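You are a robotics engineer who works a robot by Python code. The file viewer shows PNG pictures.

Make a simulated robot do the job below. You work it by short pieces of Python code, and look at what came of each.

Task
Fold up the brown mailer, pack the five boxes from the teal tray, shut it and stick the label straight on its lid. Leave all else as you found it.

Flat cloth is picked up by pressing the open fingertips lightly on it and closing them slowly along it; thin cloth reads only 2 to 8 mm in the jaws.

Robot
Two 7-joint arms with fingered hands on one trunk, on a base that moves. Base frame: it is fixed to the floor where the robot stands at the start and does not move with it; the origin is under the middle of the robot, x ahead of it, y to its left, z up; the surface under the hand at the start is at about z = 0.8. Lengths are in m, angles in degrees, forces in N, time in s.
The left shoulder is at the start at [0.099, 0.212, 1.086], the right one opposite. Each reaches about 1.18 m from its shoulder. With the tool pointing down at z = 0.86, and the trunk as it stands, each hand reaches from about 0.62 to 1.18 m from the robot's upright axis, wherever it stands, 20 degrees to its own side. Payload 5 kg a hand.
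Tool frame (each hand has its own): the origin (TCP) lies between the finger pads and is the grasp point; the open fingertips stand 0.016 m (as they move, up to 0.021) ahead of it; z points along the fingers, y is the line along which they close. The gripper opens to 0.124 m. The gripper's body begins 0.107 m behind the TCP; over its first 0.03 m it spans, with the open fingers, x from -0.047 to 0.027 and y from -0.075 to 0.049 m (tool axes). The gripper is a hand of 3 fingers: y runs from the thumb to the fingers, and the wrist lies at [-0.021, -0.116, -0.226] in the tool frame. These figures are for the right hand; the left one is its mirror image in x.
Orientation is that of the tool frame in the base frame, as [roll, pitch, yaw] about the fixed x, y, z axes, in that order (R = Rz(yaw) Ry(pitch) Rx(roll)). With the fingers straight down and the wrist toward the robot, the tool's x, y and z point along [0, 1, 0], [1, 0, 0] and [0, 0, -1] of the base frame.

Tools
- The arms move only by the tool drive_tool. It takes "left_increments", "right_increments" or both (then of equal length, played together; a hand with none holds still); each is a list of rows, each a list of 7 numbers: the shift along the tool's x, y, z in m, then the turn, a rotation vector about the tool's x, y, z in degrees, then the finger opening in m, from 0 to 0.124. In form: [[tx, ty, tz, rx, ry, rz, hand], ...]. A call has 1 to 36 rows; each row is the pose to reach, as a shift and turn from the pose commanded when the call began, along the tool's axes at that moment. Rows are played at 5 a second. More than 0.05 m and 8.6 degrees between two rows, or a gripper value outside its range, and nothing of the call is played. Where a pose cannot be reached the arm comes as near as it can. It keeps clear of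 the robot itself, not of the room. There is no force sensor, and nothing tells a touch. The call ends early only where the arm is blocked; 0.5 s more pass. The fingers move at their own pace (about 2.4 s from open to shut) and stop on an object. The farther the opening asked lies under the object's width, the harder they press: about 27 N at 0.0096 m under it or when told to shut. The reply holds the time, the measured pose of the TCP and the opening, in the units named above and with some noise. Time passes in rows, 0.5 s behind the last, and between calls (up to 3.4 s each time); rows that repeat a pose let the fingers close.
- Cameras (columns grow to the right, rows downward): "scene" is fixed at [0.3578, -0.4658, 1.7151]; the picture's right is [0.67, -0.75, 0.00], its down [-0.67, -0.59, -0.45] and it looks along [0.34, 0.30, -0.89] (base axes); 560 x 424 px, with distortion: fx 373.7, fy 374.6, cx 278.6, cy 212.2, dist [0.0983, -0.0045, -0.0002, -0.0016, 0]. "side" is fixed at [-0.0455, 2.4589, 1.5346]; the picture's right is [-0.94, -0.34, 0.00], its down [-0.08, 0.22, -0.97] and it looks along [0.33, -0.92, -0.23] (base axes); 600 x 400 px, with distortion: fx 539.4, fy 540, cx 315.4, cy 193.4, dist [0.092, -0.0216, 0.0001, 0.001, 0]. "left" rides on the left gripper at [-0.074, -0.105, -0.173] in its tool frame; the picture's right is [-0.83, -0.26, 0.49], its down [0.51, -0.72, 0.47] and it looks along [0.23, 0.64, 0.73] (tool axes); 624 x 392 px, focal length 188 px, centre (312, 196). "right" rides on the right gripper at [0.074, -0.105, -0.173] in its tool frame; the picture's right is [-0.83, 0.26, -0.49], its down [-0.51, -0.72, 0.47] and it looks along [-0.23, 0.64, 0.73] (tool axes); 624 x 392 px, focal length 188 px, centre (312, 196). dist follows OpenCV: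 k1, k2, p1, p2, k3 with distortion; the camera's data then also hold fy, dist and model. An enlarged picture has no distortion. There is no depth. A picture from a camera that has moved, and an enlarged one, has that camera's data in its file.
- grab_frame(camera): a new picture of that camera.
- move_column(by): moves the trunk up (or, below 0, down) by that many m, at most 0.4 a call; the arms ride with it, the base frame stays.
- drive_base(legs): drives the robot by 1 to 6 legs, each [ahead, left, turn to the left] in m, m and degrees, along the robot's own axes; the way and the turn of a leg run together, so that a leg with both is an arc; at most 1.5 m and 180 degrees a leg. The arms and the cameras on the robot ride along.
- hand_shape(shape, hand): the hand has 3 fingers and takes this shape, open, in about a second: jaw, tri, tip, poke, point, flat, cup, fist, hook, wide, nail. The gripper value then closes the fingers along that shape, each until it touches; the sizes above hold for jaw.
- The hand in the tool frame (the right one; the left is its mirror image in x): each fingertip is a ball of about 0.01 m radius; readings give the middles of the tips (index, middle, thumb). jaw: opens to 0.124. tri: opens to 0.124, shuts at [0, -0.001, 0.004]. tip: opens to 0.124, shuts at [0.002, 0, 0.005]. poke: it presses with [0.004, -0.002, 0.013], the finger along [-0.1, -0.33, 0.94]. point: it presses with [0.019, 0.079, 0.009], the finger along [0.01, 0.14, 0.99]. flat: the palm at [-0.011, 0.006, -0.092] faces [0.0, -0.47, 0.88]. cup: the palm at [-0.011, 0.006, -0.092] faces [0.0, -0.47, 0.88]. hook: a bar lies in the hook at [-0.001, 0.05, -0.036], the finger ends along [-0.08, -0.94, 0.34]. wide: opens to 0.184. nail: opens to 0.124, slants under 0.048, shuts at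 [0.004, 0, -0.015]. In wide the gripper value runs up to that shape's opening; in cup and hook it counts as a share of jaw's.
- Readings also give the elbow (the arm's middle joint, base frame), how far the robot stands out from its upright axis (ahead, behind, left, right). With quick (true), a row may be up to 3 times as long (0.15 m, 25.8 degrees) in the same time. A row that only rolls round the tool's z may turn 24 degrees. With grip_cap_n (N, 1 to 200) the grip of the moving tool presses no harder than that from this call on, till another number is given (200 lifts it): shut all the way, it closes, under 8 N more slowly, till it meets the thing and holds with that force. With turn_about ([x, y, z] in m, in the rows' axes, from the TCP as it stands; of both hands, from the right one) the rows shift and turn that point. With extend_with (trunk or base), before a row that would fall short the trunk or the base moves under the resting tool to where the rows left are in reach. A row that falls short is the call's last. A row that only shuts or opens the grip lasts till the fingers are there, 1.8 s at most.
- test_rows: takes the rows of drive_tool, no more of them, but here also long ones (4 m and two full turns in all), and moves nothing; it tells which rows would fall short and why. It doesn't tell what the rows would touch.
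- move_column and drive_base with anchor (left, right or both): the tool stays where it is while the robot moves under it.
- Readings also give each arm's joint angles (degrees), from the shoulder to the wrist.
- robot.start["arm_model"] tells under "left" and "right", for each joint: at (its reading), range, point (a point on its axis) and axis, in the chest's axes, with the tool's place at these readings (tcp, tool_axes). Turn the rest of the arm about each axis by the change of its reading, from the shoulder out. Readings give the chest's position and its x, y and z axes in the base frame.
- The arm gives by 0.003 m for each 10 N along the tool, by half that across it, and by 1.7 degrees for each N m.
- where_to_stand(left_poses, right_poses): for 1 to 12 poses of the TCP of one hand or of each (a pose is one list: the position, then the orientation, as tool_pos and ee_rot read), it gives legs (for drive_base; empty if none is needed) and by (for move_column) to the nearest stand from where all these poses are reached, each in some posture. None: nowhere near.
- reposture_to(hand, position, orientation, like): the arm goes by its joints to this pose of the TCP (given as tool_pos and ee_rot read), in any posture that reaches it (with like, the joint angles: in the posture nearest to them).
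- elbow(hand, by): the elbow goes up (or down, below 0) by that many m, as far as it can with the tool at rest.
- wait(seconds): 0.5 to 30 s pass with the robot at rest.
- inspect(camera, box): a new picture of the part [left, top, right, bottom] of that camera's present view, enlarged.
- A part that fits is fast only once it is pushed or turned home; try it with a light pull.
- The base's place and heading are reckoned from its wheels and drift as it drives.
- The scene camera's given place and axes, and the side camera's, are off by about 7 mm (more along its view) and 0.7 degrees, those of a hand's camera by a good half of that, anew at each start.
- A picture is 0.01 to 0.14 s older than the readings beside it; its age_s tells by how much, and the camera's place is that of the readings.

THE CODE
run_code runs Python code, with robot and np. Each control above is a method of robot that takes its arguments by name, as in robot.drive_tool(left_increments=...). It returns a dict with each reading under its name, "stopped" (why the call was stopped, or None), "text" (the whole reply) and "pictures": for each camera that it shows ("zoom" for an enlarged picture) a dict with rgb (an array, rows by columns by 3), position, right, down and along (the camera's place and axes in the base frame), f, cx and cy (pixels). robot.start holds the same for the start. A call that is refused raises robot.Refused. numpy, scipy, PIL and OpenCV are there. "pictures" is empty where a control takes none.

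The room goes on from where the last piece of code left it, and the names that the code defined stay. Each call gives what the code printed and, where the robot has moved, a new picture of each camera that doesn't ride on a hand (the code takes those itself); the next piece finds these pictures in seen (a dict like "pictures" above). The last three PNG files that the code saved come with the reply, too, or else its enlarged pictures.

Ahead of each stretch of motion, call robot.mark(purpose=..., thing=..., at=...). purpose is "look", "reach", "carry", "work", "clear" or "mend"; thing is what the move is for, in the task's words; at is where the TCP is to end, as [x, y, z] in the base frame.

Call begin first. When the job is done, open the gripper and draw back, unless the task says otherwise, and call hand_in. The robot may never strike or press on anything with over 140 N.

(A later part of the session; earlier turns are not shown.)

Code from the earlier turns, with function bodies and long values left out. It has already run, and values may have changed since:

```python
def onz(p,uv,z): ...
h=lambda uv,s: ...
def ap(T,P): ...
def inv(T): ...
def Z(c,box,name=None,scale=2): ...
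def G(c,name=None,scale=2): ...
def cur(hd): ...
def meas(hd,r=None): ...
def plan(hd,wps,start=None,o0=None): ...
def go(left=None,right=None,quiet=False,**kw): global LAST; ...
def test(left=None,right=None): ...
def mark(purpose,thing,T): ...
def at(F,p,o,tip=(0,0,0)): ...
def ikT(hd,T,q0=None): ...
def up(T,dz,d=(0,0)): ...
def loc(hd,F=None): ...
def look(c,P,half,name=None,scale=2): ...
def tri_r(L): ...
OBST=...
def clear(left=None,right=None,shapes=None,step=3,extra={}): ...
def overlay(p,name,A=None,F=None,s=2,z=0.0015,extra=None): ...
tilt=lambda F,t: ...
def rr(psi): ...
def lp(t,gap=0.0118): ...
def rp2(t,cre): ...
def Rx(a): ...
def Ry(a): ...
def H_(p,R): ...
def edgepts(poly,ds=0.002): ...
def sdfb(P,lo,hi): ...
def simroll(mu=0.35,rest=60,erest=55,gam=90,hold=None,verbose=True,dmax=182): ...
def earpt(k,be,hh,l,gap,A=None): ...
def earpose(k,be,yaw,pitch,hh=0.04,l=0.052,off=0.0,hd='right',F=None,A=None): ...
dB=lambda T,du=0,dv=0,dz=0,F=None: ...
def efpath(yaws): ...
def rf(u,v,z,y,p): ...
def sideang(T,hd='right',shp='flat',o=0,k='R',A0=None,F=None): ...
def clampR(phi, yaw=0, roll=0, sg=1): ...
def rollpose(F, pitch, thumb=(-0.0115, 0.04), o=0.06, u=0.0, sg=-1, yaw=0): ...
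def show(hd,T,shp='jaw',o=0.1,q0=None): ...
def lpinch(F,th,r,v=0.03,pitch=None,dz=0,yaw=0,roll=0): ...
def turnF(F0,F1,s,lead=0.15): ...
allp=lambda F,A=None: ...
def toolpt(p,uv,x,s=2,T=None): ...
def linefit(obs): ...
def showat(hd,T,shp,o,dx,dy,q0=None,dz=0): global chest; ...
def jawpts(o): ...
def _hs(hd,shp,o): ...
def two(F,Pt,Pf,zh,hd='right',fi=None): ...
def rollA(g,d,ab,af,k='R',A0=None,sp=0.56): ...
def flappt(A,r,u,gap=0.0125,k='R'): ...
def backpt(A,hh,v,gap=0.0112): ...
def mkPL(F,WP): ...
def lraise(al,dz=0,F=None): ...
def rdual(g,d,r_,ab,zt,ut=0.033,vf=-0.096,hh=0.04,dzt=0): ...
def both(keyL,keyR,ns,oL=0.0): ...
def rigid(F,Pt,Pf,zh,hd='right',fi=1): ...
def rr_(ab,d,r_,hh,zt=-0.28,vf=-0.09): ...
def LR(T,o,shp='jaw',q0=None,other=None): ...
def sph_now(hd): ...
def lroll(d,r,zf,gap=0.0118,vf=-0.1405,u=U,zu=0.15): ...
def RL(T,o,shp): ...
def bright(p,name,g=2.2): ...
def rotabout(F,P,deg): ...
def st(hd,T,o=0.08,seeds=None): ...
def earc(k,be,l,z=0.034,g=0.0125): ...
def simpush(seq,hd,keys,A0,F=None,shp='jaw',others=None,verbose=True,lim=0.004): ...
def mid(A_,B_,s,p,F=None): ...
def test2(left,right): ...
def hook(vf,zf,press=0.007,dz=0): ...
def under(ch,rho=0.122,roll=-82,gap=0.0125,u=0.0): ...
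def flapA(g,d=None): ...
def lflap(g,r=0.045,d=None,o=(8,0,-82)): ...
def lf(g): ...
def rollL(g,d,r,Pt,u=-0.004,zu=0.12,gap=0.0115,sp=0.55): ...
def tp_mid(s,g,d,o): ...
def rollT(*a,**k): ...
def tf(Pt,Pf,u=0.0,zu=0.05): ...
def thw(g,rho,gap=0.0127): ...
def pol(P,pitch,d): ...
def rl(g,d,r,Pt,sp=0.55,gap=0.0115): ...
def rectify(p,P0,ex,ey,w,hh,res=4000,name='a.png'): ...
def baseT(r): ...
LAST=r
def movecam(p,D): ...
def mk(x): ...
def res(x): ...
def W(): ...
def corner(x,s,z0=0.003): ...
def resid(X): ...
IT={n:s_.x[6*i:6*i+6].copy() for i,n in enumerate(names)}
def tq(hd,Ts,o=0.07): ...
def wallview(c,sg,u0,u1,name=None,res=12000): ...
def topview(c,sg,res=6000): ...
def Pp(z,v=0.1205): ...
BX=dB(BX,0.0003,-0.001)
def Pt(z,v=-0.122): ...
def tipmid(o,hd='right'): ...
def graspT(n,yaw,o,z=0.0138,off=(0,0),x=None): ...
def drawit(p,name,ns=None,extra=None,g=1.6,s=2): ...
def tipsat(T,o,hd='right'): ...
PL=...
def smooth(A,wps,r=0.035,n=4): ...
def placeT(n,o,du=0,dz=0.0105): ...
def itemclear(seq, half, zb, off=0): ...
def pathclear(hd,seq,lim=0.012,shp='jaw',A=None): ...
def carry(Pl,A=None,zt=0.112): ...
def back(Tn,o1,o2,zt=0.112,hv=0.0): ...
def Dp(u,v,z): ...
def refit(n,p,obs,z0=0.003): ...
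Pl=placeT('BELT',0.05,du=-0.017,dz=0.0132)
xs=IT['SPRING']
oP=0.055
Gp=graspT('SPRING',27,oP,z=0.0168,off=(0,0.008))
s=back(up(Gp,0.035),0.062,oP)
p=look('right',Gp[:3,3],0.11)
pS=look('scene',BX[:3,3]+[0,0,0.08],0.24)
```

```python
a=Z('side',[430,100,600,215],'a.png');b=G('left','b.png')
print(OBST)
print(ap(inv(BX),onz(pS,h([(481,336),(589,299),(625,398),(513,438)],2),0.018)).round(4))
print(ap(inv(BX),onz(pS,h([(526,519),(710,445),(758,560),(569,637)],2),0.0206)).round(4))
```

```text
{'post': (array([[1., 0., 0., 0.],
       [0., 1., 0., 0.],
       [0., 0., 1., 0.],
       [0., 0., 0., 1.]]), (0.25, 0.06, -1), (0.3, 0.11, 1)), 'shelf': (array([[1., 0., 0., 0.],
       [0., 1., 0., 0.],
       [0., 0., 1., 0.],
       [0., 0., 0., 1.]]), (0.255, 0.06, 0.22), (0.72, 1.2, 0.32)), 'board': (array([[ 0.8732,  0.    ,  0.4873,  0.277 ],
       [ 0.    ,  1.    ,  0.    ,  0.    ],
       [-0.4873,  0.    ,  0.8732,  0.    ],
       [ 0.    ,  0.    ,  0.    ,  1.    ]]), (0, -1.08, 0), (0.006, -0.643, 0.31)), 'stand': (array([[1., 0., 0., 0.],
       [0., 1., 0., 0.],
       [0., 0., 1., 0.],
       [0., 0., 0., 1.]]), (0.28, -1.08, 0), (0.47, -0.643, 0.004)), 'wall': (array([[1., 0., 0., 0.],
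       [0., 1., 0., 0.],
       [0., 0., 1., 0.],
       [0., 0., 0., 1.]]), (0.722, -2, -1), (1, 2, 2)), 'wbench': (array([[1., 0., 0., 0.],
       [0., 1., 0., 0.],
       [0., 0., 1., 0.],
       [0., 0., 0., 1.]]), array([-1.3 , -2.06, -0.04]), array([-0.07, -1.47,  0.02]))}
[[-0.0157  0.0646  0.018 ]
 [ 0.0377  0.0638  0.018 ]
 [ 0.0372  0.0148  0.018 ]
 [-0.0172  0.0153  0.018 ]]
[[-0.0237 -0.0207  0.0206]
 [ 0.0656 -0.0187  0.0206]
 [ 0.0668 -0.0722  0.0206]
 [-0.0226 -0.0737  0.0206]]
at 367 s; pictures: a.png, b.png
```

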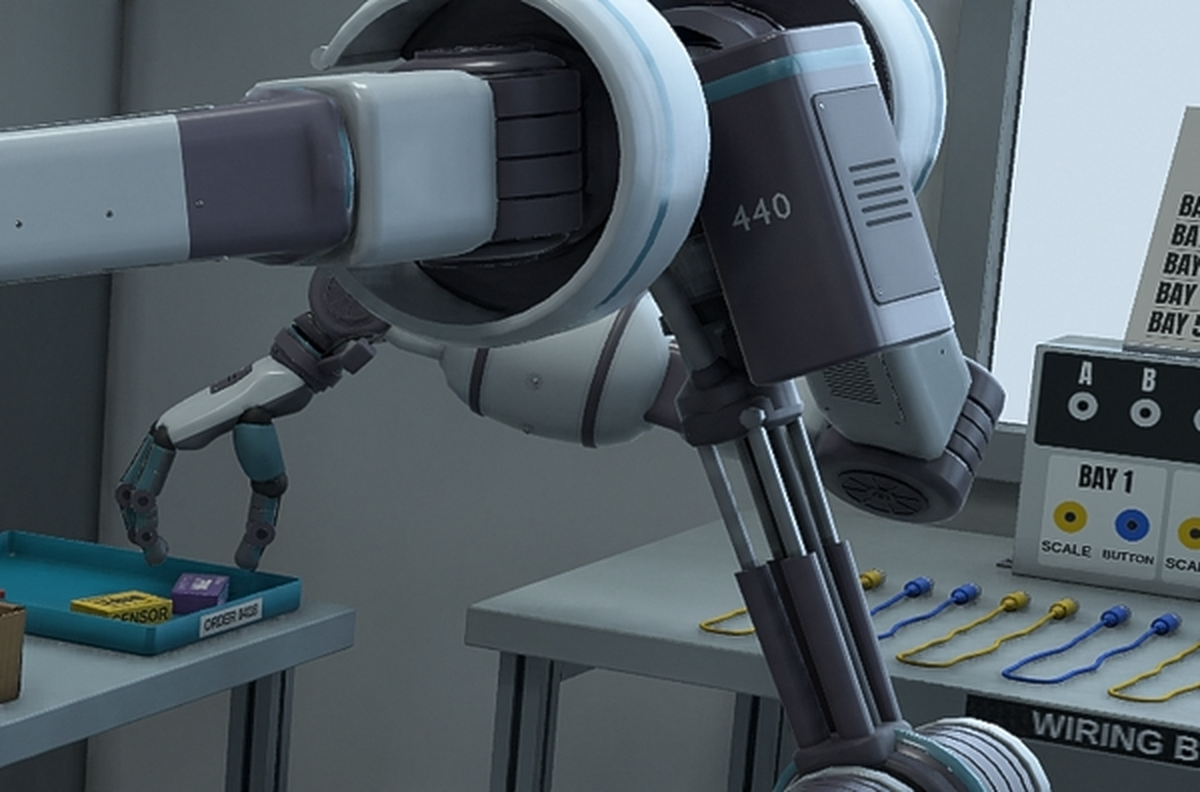

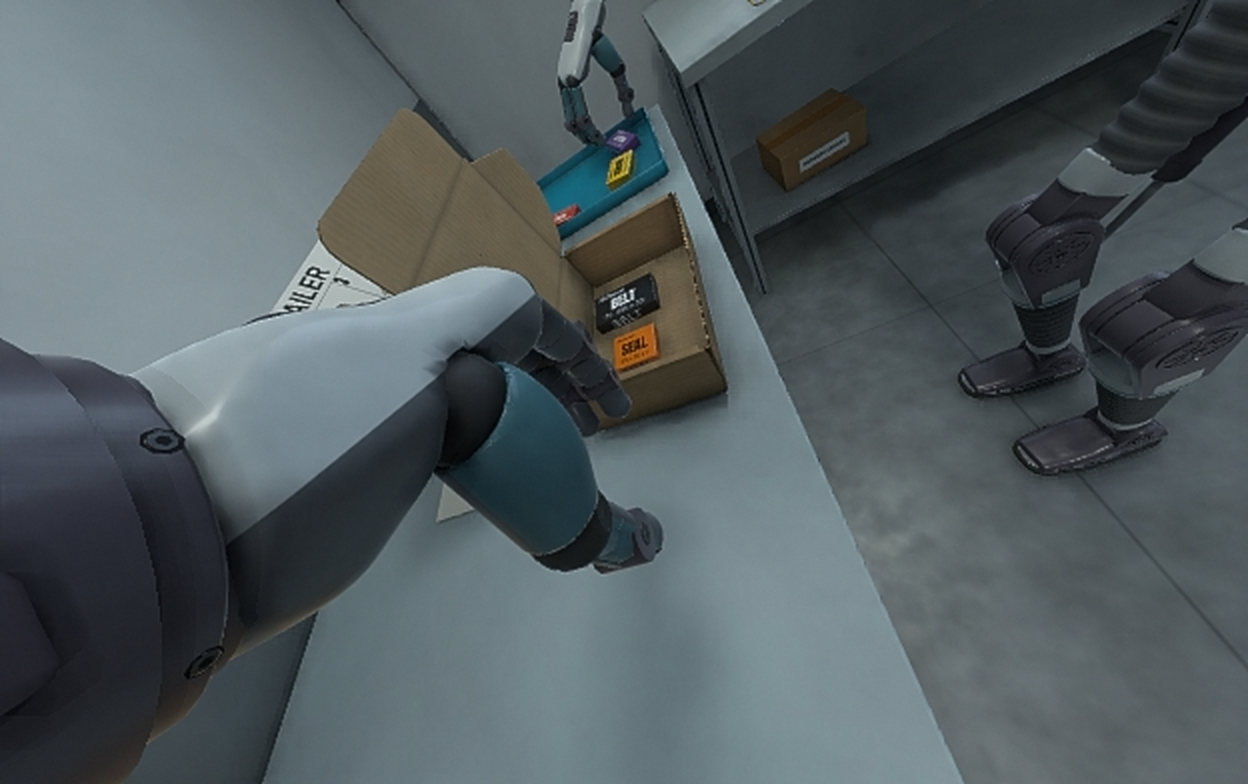

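```python
Gp=up(graspT('SPRING',25.5,oP,z=0.0175,off=(0,0.011)),0,(-0.002,0))
s=plan('right',[(up(Gp,0.012),oP,0.014),(Gp,oP,0.008)])+[(Gp,0.025)]*3
mark('reach','SPRING box in the teal tray',Gp)
go(right=s)
p=look('right',Gp[:3,3],0.11);drawit(p,'a.png',ns=['SPRING']);pb=p
PL['SPRING']=(0.016,-0.048,0.0206)
Pl=placeT('SPRING',0.036,du=-0.008,dz=0.0138);s=carry(Pl,zt=0.115)
print(len(s),pathclear('right',[(T,0.04) for T,o in s]),itemclear(s,(0.04,0.02),0.018,off=-0.008));test(right=s);clear(right=s)
```

```text
["right joints allow a turn about the tool's z of: [30.0, -350.0]"]
left pos [ 0.0989 -0.5584  0.1599] err mm [-1.1  1.6 -0.1] rot err [-0.6 -0.1  0.1] w 0.0605 jaw q [107, 69, -95, 106, -65, 54, 126] elb [-0.27 -0.2   0.46]
   tips [[0.0976, -0.599, 0.1561], [0.1214, -0.595, 0.1548], [0.0904, -0.5176, 0.1554]]
right pos [ 0.0862 -1.2998  0.0201] err mm [ 2.2  1.5 -1.4] rot err [ 0.2 -0.1  0.6] w 0.0343 jaw q [19, 52, 3, 107, -117, 62, 164] elb [-0.45 -1.43  0.19]
   tips [[0.1057, -1.2805, 0.0158], [0.1162, -1.301, 0.0168], [0.059, -1.3131, 0.0164]]
t 369.8 stopped None
18 {} {}
right_increments 18 every row is in reach
right fingertips at the last pose, as now bent (base frame): [[0.483, -0.378, 0.834], [0.504, -0.39, 0.834], [0.464, -0.432, 0.835]]
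clear: {('right', 'wbench'): (0.075, 0), ('right', 'table(hand)'): (0.016, 0)} ik err 0.0001 {'left': [94, 68, -80, 106, -70, 59, 129], 'right': [67, 34, -55, 99, -103, 69, 142]}
at 370 s; pictures: scene, side, a.png
```

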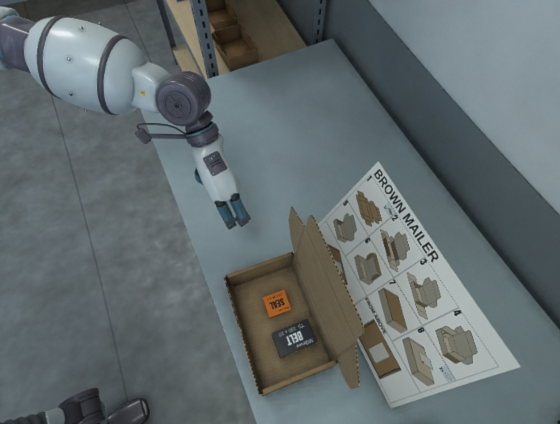

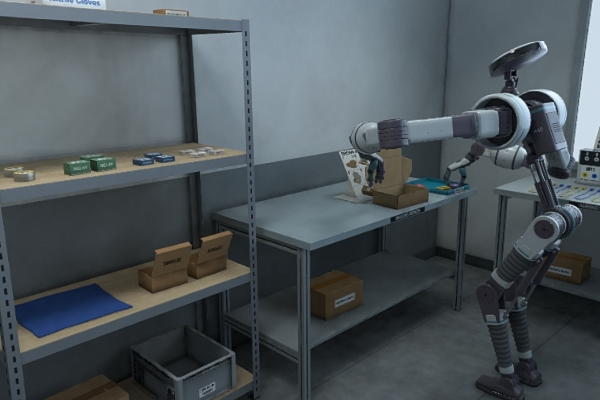

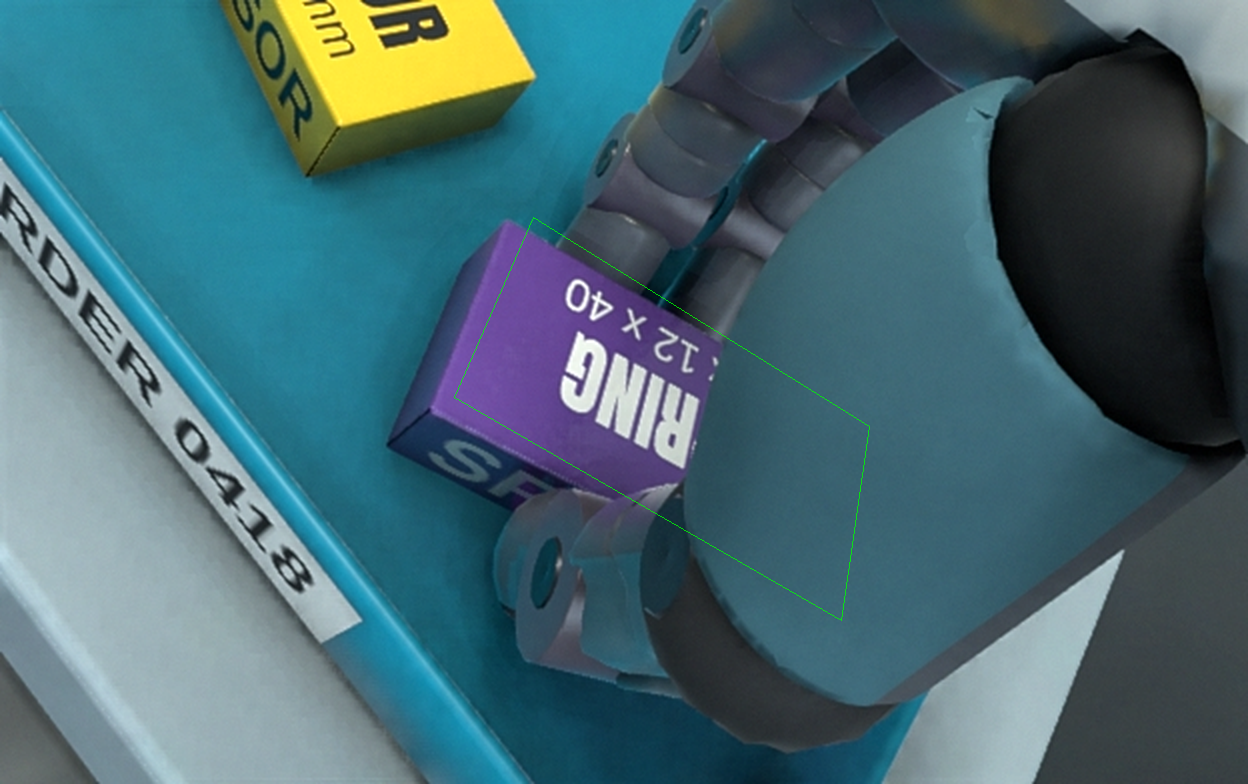

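```python
mark('carry','SPRING box into the mailer',Pl)
go(right=s)
print(loc('right'))
p=look('right',Pl[:3,3],0.14,'a.png');p=look('left',Pl[:3,3],0.16,'b.png')
```

```text
["right joints allow a turn about the tool's z of: [50.0, -340.0]"]
left pos [ 0.099  -0.5584  0.1599] err mm [-1.   1.6 -0.1] rot err [-0.6 -0.1  0.1] w 0.0605 jaw q [107, 69, -95, 106, -65, 54, 126] elb [-0.27 -0.2   0.46]
   tips [[0.0977, -0.599, 0.1561], [0.1216, -0.595, 0.1548], [0.0905, -0.5176, 0.1554]]
right pos [ 0.1271 -0.859   0.0389] err mm [-1.1  1.2  0.4] rot err [0.2 0.1 0.6] w 0.0333 jaw q [57, 25, -38, 99, -112, 82, 138] elb [-0.2  -1.24  0.14]
   tips [[0.1207, -0.8337, 0.0348], [0.1452, -0.8339, 0.0348], [0.1253, -0.8886, 0.0342]]
t 373.7 stopped None
[[-0.0014 -0.0219  0.0348]
 [ 0.0231 -0.0203  0.0348]
 [ 0.0073 -0.0763  0.0342]]
at 374 s; pictures: scene, side, a.png, b.png
```

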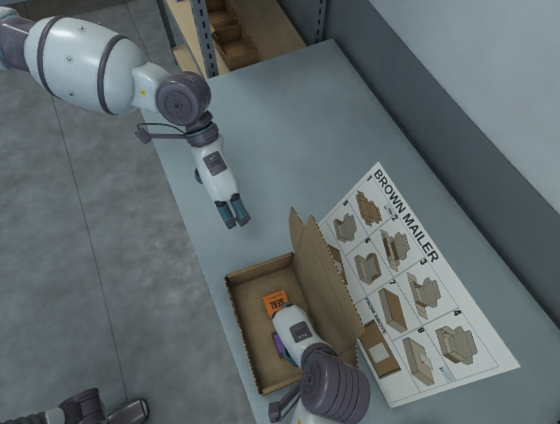

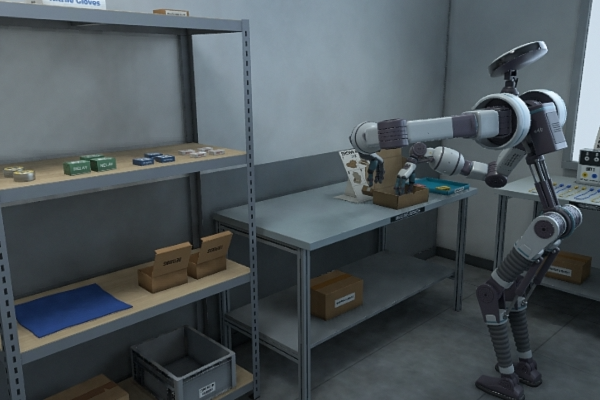

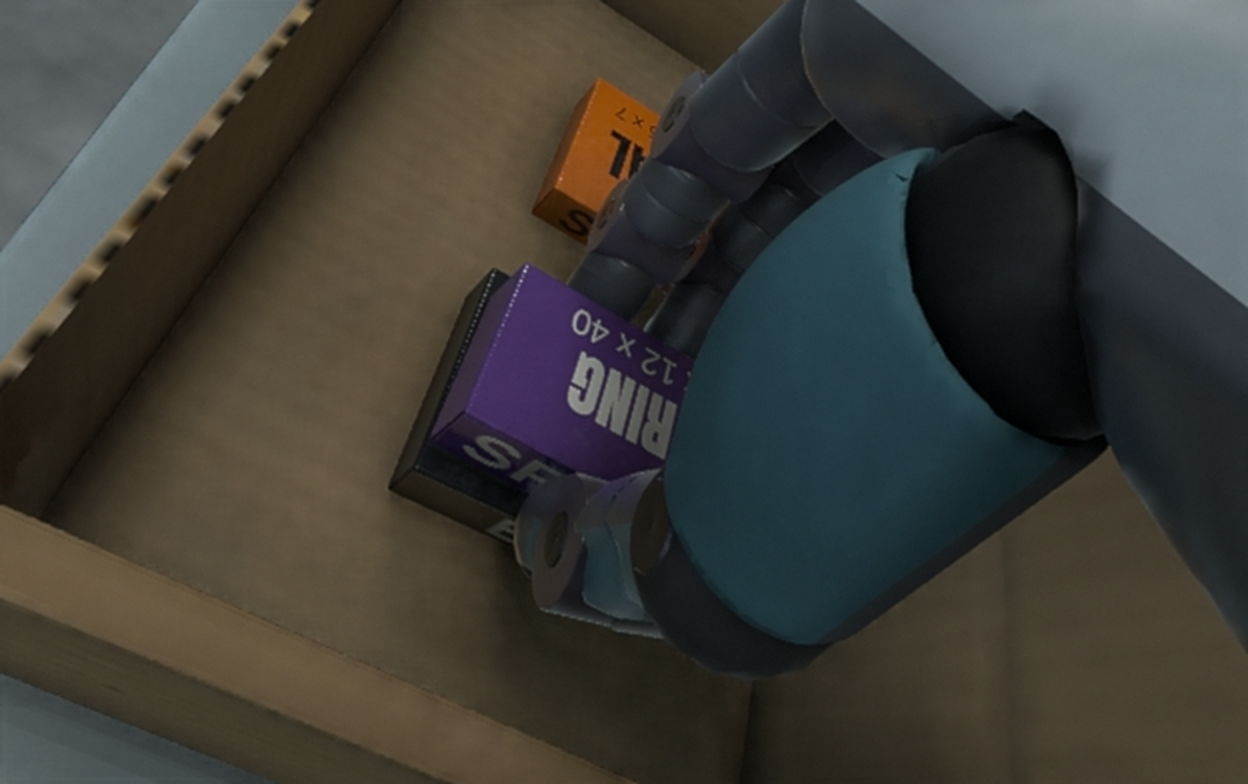

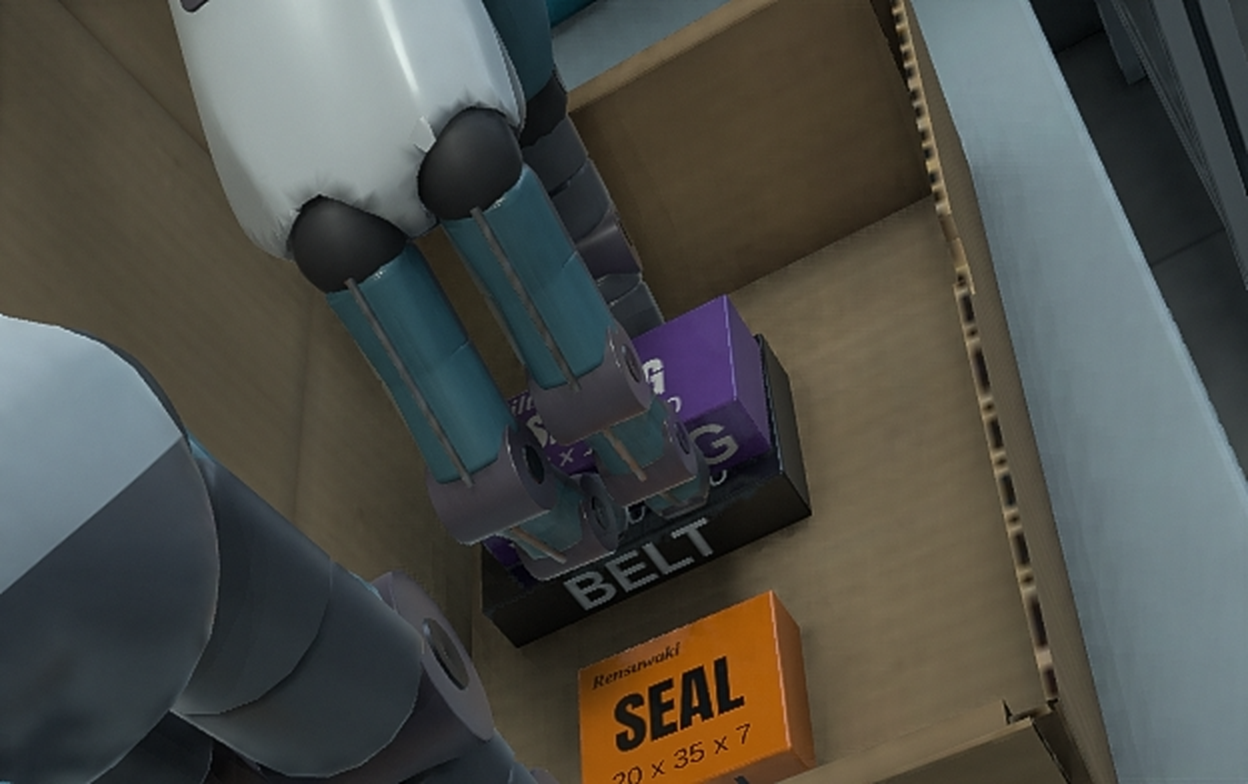

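```python
def elbowpath(hd,seq):
    q,e,Pj=ikT(hd,cur(hd));S=Pj[1];E_=ap(W(),np.array(LAST[hd+'_elbow']));Wl=ap(inv(cur(hd)),Pj[5]);l1=np.linalg.norm(E_-S);l2=np.linalg.norm(Pj[5]-E_);out=[]
    for T,o in seq:
        Wr=ap(T,Wl);d=Wr-S;D=np.linalg.norm(d);n=d/D;a=(l1*l1-l2*l2+D*D)/(2*D);r=np.sqrt(max(l1*l1-a*a,0));c=S+n*a;w=E_-c;w-=n*(w@n);E_=c+r*w/np.linalg.norm(w);out.append(E_)
    return np.array(out)
oN=0.088;xs=IT['SENSOR'];Gn=graspT('SENSOR',xs[2],oN,z=0.0172,off=(0,-0.001))
s=back(up(Gn,0.035),0.047,oN)
print(elbowpath('right',s+[(Gn,oN)])[::3].round(2),elbowpath('right',s+[(Gn,oN)])[-1]);print(len(s),pathclear('right',s));clear(right=s);test(right=s+[(Gn,oN)])
```

```text
[[-0.2  -1.24  0.14]
 [-0.19 -1.24  0.14]
 [-0.2  -1.24  0.13]
 [-0.25 -1.26  0.11]
 [-0.28 -1.26  0.09]
 [-0.3  -1.26  0.09]] [-0.3076 -1.2557  0.0796]
16 {}
clear: {('right', 'table(hand)'): (0.024, 0)} ik err 0.0 {'left': [95, 69, -80, 107, -70, 59, 129], 'right': [62, 67, -51, 98, -76, 62, 120]}
right_increments 17 every row is in reach
right fingertips at the last pose, as now bent (base frame): [[0.325, -0.688, 0.816], [0.345, -0.702, 0.816], [0.297, -0.736, 0.815]]
at 374 s; pictures: scene, side
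```

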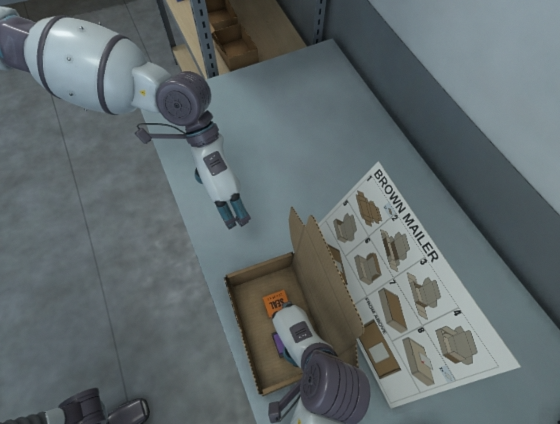

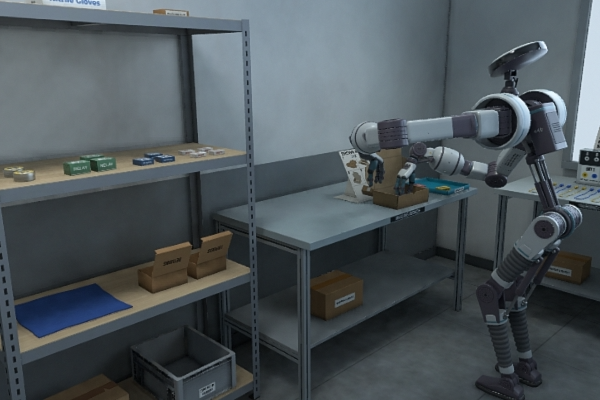

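```python
mark('reach','SENSOR box in the teal tray',Gn)
go(right=s)
pb=look('right',Gn[:3,3],0.13);drawit(pb,'a.png',ns=['SENSOR','FUSE'],extra=tipsat(Gn,oN)+(meas('right')-cur('right'))[:3,3])
pS=look('scene',BX[:3,3]+[0,0,0.08],0.24);overlay(pS,'c.png')
```

```text
["right joints allow a turn about the tool's z of: [70.0, -310.0]"]
left pos [ 0.0992 -0.5583  0.1599] err mm [-0.8  1.7 -0.1] rot err [-0.6 -0.1  0.1] w 0.0605 jaw q [107, 69, -95, 106, -65, 54, 126] elb [-0.26 -0.2   0.46]
   tips [[0.0978, -0.5989, 0.1561], [0.1217, -0.5948, 0.1548], [0.0906, -0.5175, 0.1554]]
right pos [ 0.1091 -1.2056  0.0558] err mm [ 3.3  1.6 -0. ] rot err [ 0.2 -0.1  0.4] w 0.0875 jaw q [42, 51, -16, 97, -93, 82, 121] elb [-0.33 -1.43  0.21]
   tips [[0.1149, -1.1514, 0.0525], [0.1375, -1.1581, 0.0516], [0.096, -1.258, 0.0511]]
t 377.4 stopped None
at 377 s; pictures: scene, side, a.png, c.png
```

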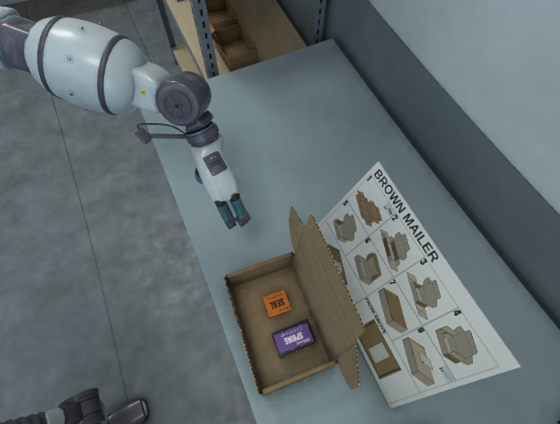

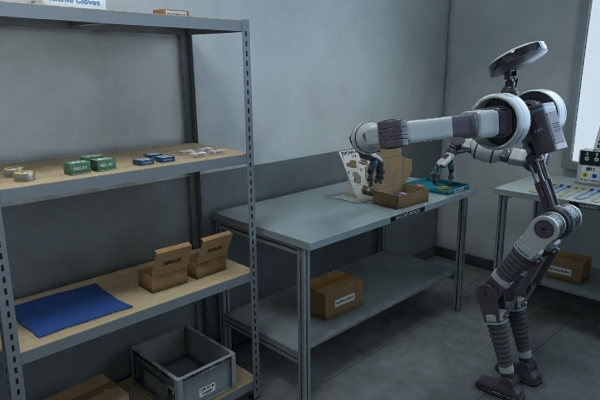

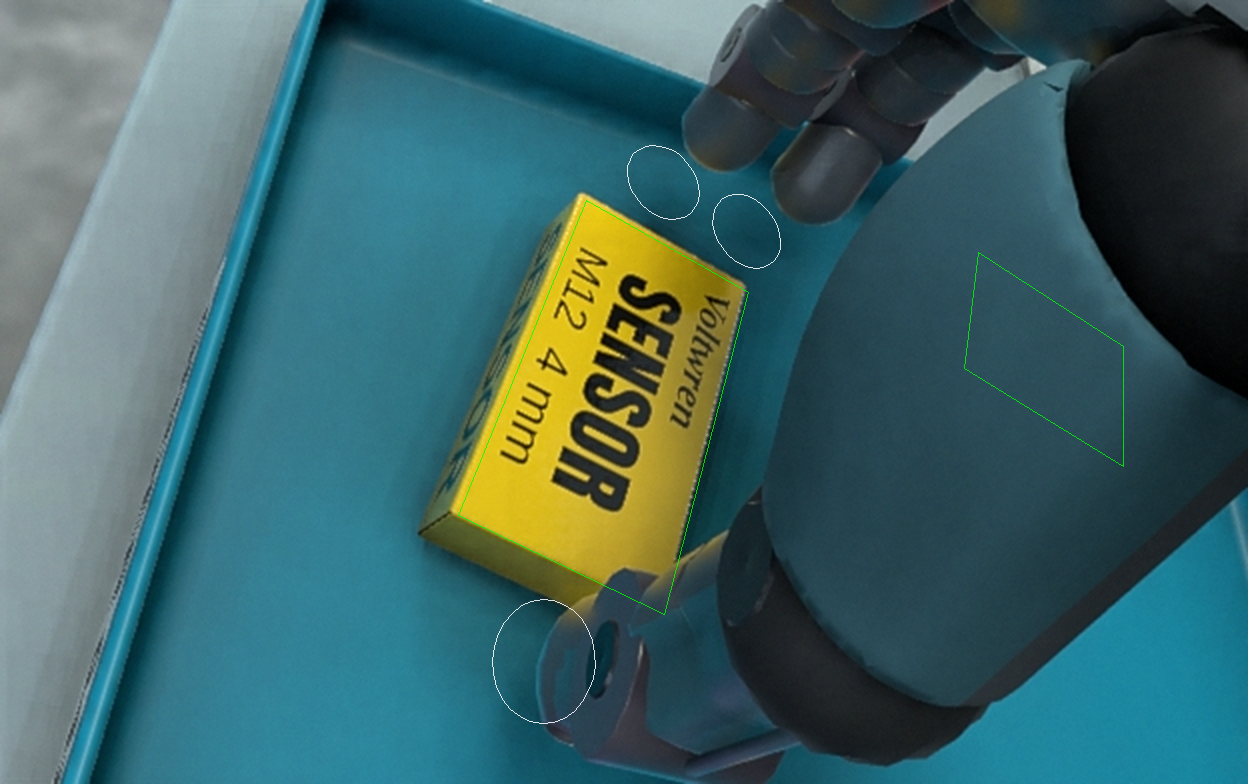

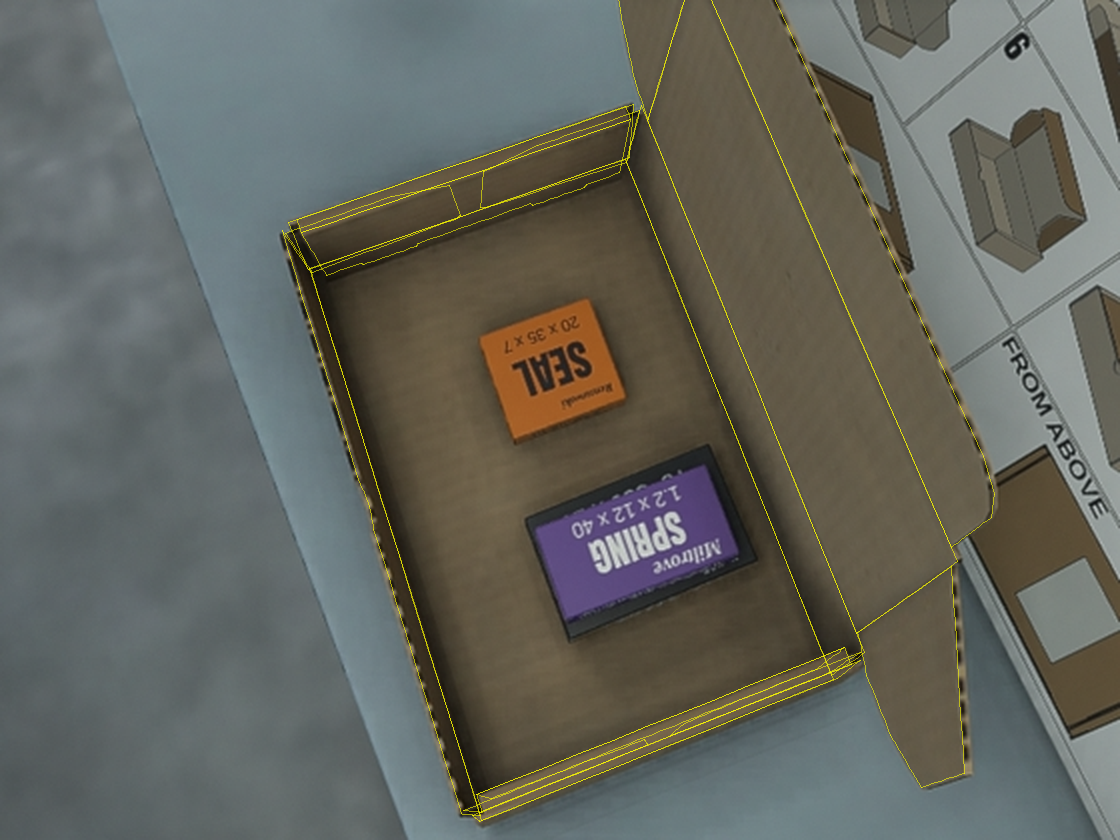

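```python
Gn=up(Gn,0,(-0.0035,-0.0005))
s=plan('right',[(up(Gn,0.012),oN,0.014),(Gn,oN,0.008)])+[(Gn,0.06)]*3
mark('reach','SENSOR box in the teal tray',Gn)
go(right=s)
p=look('right',Gn[:3,3],0.11);drawit(p,'a.png',ns=['SENSOR']);pb=p
PL['SENSOR']=(-0.0415,0.036,0.003)
Pl=placeT('SENSOR',0.07,du=0.001,dz=0.0134);s=carry(Pl,zt=0.115)
print(len(s),pathclear('right',[(T,0.083) for T,o in s]),itemclear(s,(0.022,0.037),0.018,off=0.001));test(right=s);clear(right=s)
```

```text
["right joints allow a turn about the tool's z of: [70.0, -320.0]"]
left pos [ 0.0989 -0.5584  0.1599] err mm [-1.1  1.6 -0.1] rot err [-0.6 -0.1  0.1] w 0.0605 jaw q [107, 69, -96, 106, -65, 54, 126] elb [-0.26 -0.2   0.46]
   tips [[0.0976, -0.599, 0.1561], [0.1214, -0.595, 0.1548], [0.0904, -0.5176, 0.1554]]
right pos [ 0.1029 -1.2064  0.0212] err mm [0.7 1.4 0.4] rot err [-0.1 -0.2  0.6] w 0.0692 jaw q [40, 49, -16, 96, -95, 80, 119] elb [-0.34 -1.41  0.2 ]
   tips [[0.1055, -1.1617, 0.017], [0.1293, -1.1679, 0.0175], [0.0917, -1.2512, 0.0167]]
t 379.9 stopped None
18 {'spineL': (9, (10, 64, -43), 15), 'innerL': (9, (10, 64, -43), 15)} {}
right_increments 18 every row is in reach
right fingertips at the last pose, as now bent (base frame): [[0.49, -0.266, 0.816], [0.511, -0.277, 0.817], [0.454, -0.349, 0.815]]
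clear: {('right', 'table(hand)'): (0.005, 17)} ik err 0.0001 {'left': [94, 69, -80, 106, -70, 59, 129], 'right': [63, 26, -55, 102, -113, 70, 149]}
at 380 s; pictures: scene, side, a.png
```

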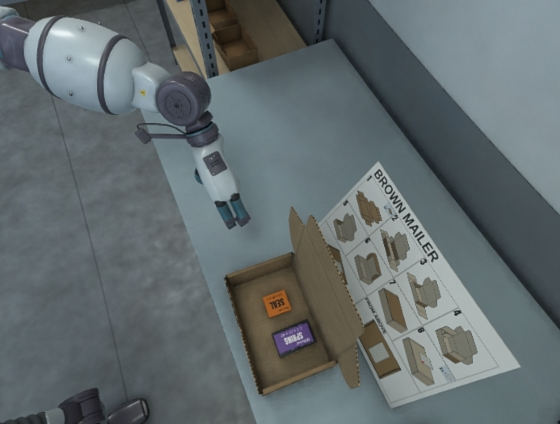

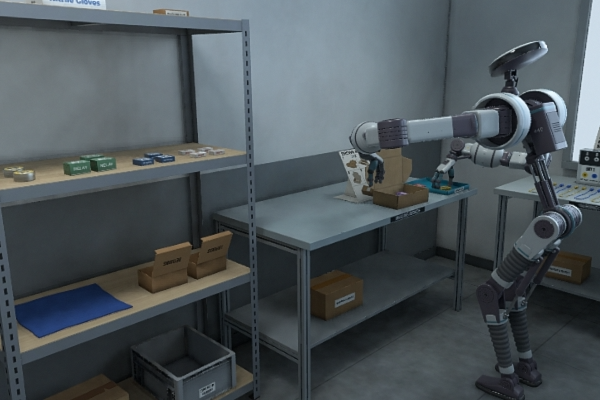

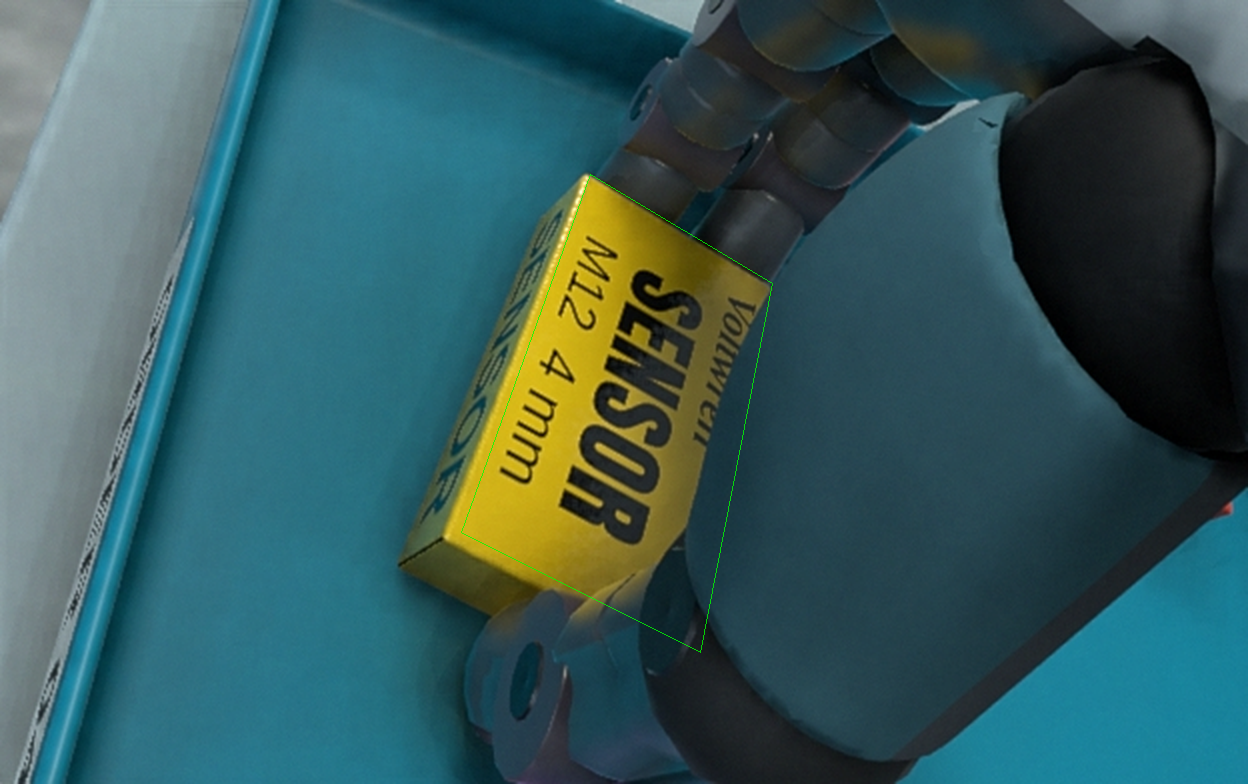

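```python
mark('carry','SENSOR box into the mailer',Pl)
go(right=s)
print(loc('right'))
p=look('right',Pl[:3,3],0.14,'a.png');p=look('left',Pl[:3,3],0.16,'b.png')
```

```text
["right joints allow a turn about the tool's z of: [40.0, -360.0]"]
left pos [ 0.0991 -0.5584  0.1599] err mm [-0.9  1.6 -0.1] rot err [-0.6 -0.1  0.1] w 0.0605 jaw q [107, 69, -96, 106, -65, 54, 126] elb [-0.26 -0.2   0.46]
   tips [[0.0978, -0.599, 0.1561], [0.1217, -0.595, 0.1548], [0.0906, -0.5176, 0.1554]]
right pos [ 0.0829 -0.7718  0.021 ] err mm [-3.2  1.1  0.8] rot err [ 0.3 -0.1  0.4] w 0.069 jaw q [55, 20, -44, 102, -119, 79, 144] elb [-0.2  -1.2   0.12]
   tips [[0.0778, -0.7273, 0.0171], [0.1023, -0.7293, 0.0175], [0.0795, -0.8179, 0.0162]]
t 384.0 stopped None
[[-0.0522  0.081   0.0171]
 [-0.0276  0.0808  0.0175]
 [-0.0437 -0.0092  0.0162]]
at 384 s; pictures: scene, side, a.png, b.png
```

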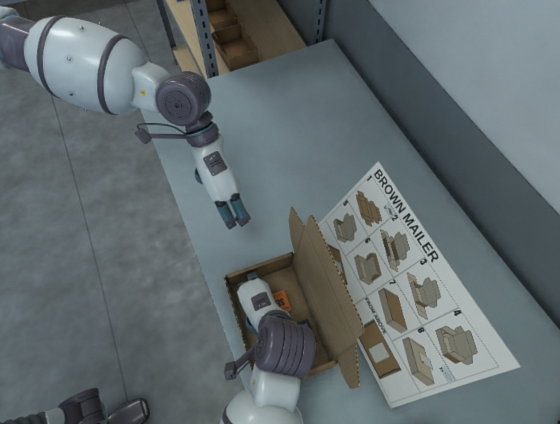

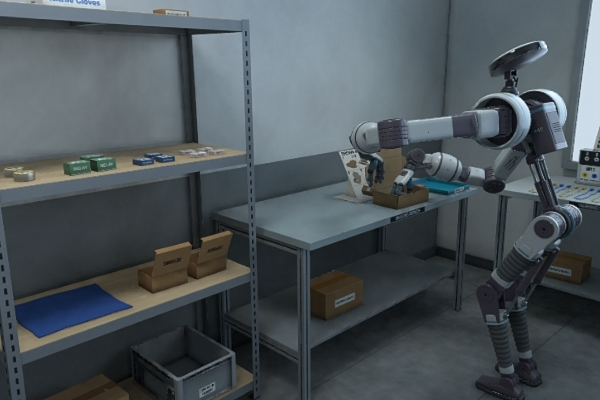

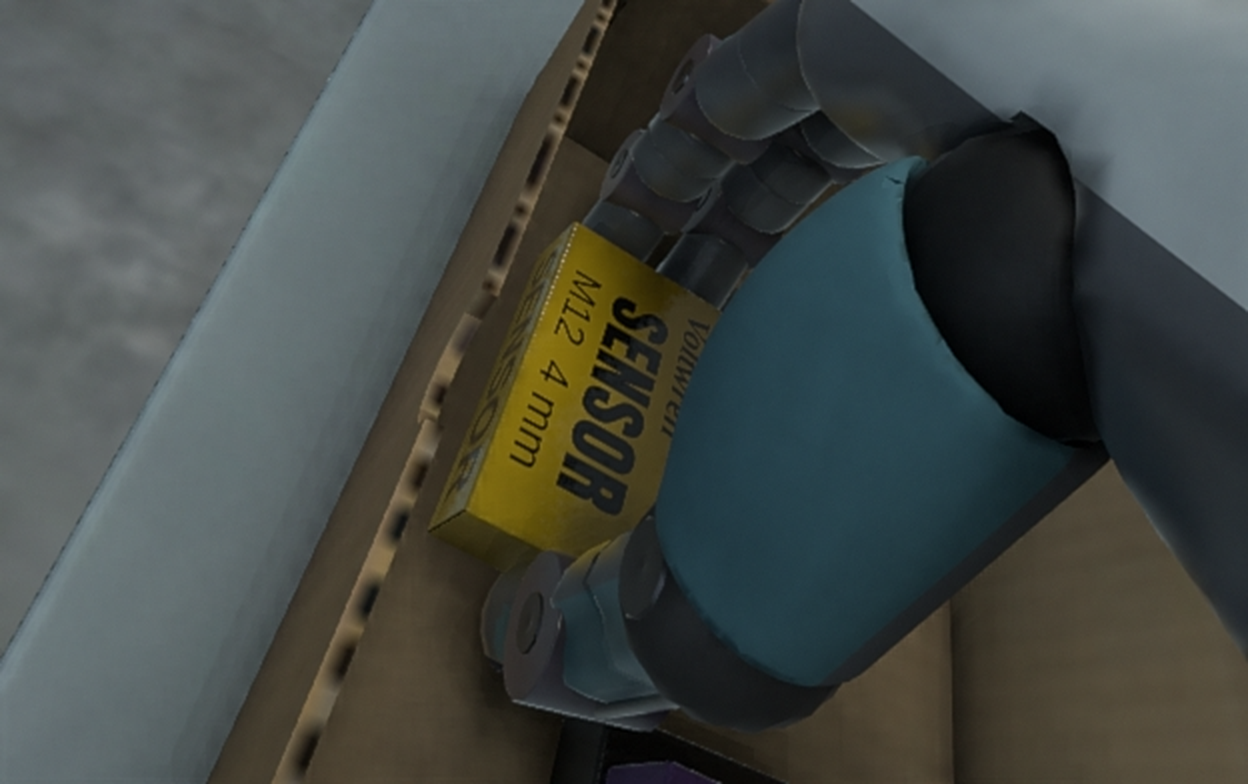

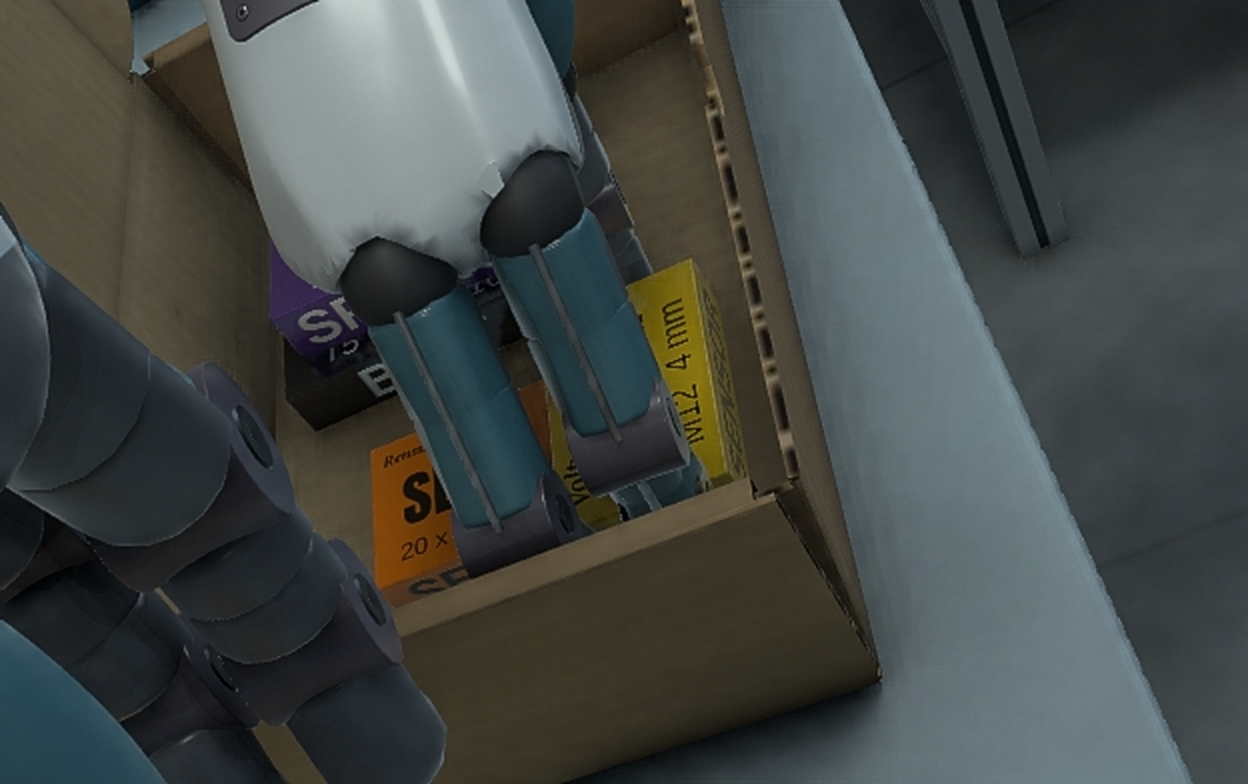

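```python
oF=0.069;xs=IT['FUSE'];Gf=graspT('FUSE',xs[2]+180,oF,z=0.0172,off=(0,0.006))
A=cur('right');M1=up(A,0.112-A[2,3]);M2=at(BX,(-0.012,-0.20,0.112),(92,1.3,0));M3=up(Gf,0.075)
s=[(up(A,0.001),0.083),(up(A,0.002),0.083),(up(A,0.003),0.083)]
s+=plan('right',smooth(s[-1][0],[(up(A,0.02),0.083,0.014),(M1,0.083,0.03,8),(M2,0.08,0.045,8),(M3,oF,0.045,8),(up(Gf,0.035),oF,0.025,8)],0.04),start=s[-1][0],o0=0.083)
print(tipsat(Gf,oF));print(elbowpath('right',s+[(Gf,oF)])[::3].round(2));print(len(s),pathclear('right',s));clear(right=s+[(Gf,oF)]);test(right=s+[(Gf,oF)])
```

```text
[[ 0.1867 -1.1703  0.0173]
 [ 0.1936 -1.1465  0.0173]
 [ 0.2752 -1.1864  0.0171]]
[[-0.2  -1.2   0.12]
 [-0.2  -1.2   0.12]
 [-0.18 -1.18  0.12]
 [-0.23 -1.21  0.1 ]
 [-0.22 -1.21  0.11]
 [-0.16 -1.2   0.15]
 [-0.11 -1.19  0.2 ]
 [-0.08 -1.18  0.23]]
23 {'spineL': (9, (10, 64, -43), 3), 'innerL': (9, (10, 64, -43), 0)}
clear: {('right', 'board'): (0.064, 23), ('right', 'table(hand)'): (0.006, 23)} ik err 0.0 {'left': [93, 69, -79, 107, -71, 59, 129], 'right': [101, 32, -103, 49, -64, 102, 32]}
right_increments 24 every row is in reach
right fingertips at the last pose, as now bent (base frame): [[0.406, -0.712, 0.817], [0.421, -0.693, 0.817], [0.479, -0.764, 0.816]]
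at 384 s; pictures: scene, side
```

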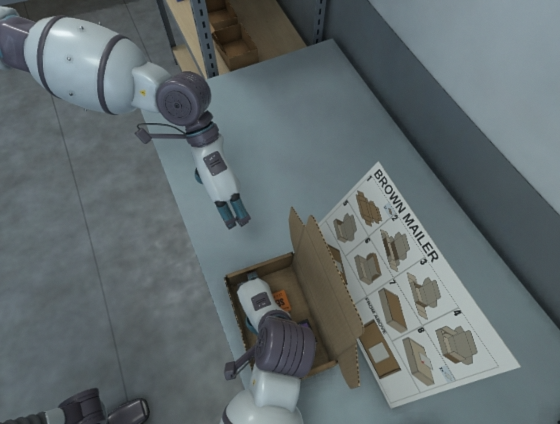

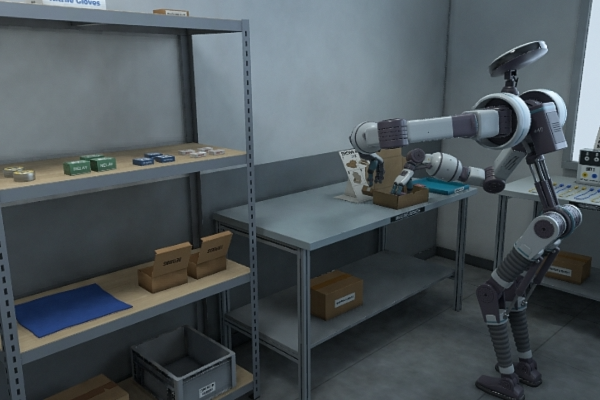

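```python
mark('reach','FUSE box in the teal tray',Gf)
go(right=s)
pb=look('right',Gf[:3,3],0.13);drawit(pb,'a.png',ns=['FUSE'],extra=tipsat(Gf,oF)+(meas('right')-cur('right'))[:3,3])
pS=look('scene',BX[:3,3]+[0,0,0.08],0.24);overlay(pS,'c.png');lR2=G('right','b.png')
```

```text
["right joints allow a turn about the tool's z of: [120.0, -220.0]"]
left pos [ 0.0988 -0.5584  0.1596] err mm [-1.2  1.6 -0.4] rot err [-0.6 -0.   0.1] w 0.0605 jaw q [106, 69, -96, 106, -65, 54, 126] elb [-0.27 -0.2   0.46]
   tips [[0.0975, -0.599, 0.1558], [0.1213, -0.595, 0.1545], [0.0903, -0.5176, 0.1551]]
right pos [ 0.2334 -1.1705  0.0557] err mm [ 1.4  3.6 -0.3] rot err [ 0.3 -0.4  0.3] w 0.0694 jaw q [94, 33, -81, 52, -79, 111, 36] elb [-0.07 -1.29  0.37]
   tips [[0.1889, -1.1676, 0.0511], [0.1944, -1.1436, 0.0516], [0.2768, -1.1821, 0.0518]]
t 389.0 stopped None
at 389 s; pictures: scene, side, a.png, c.png, b.png
```

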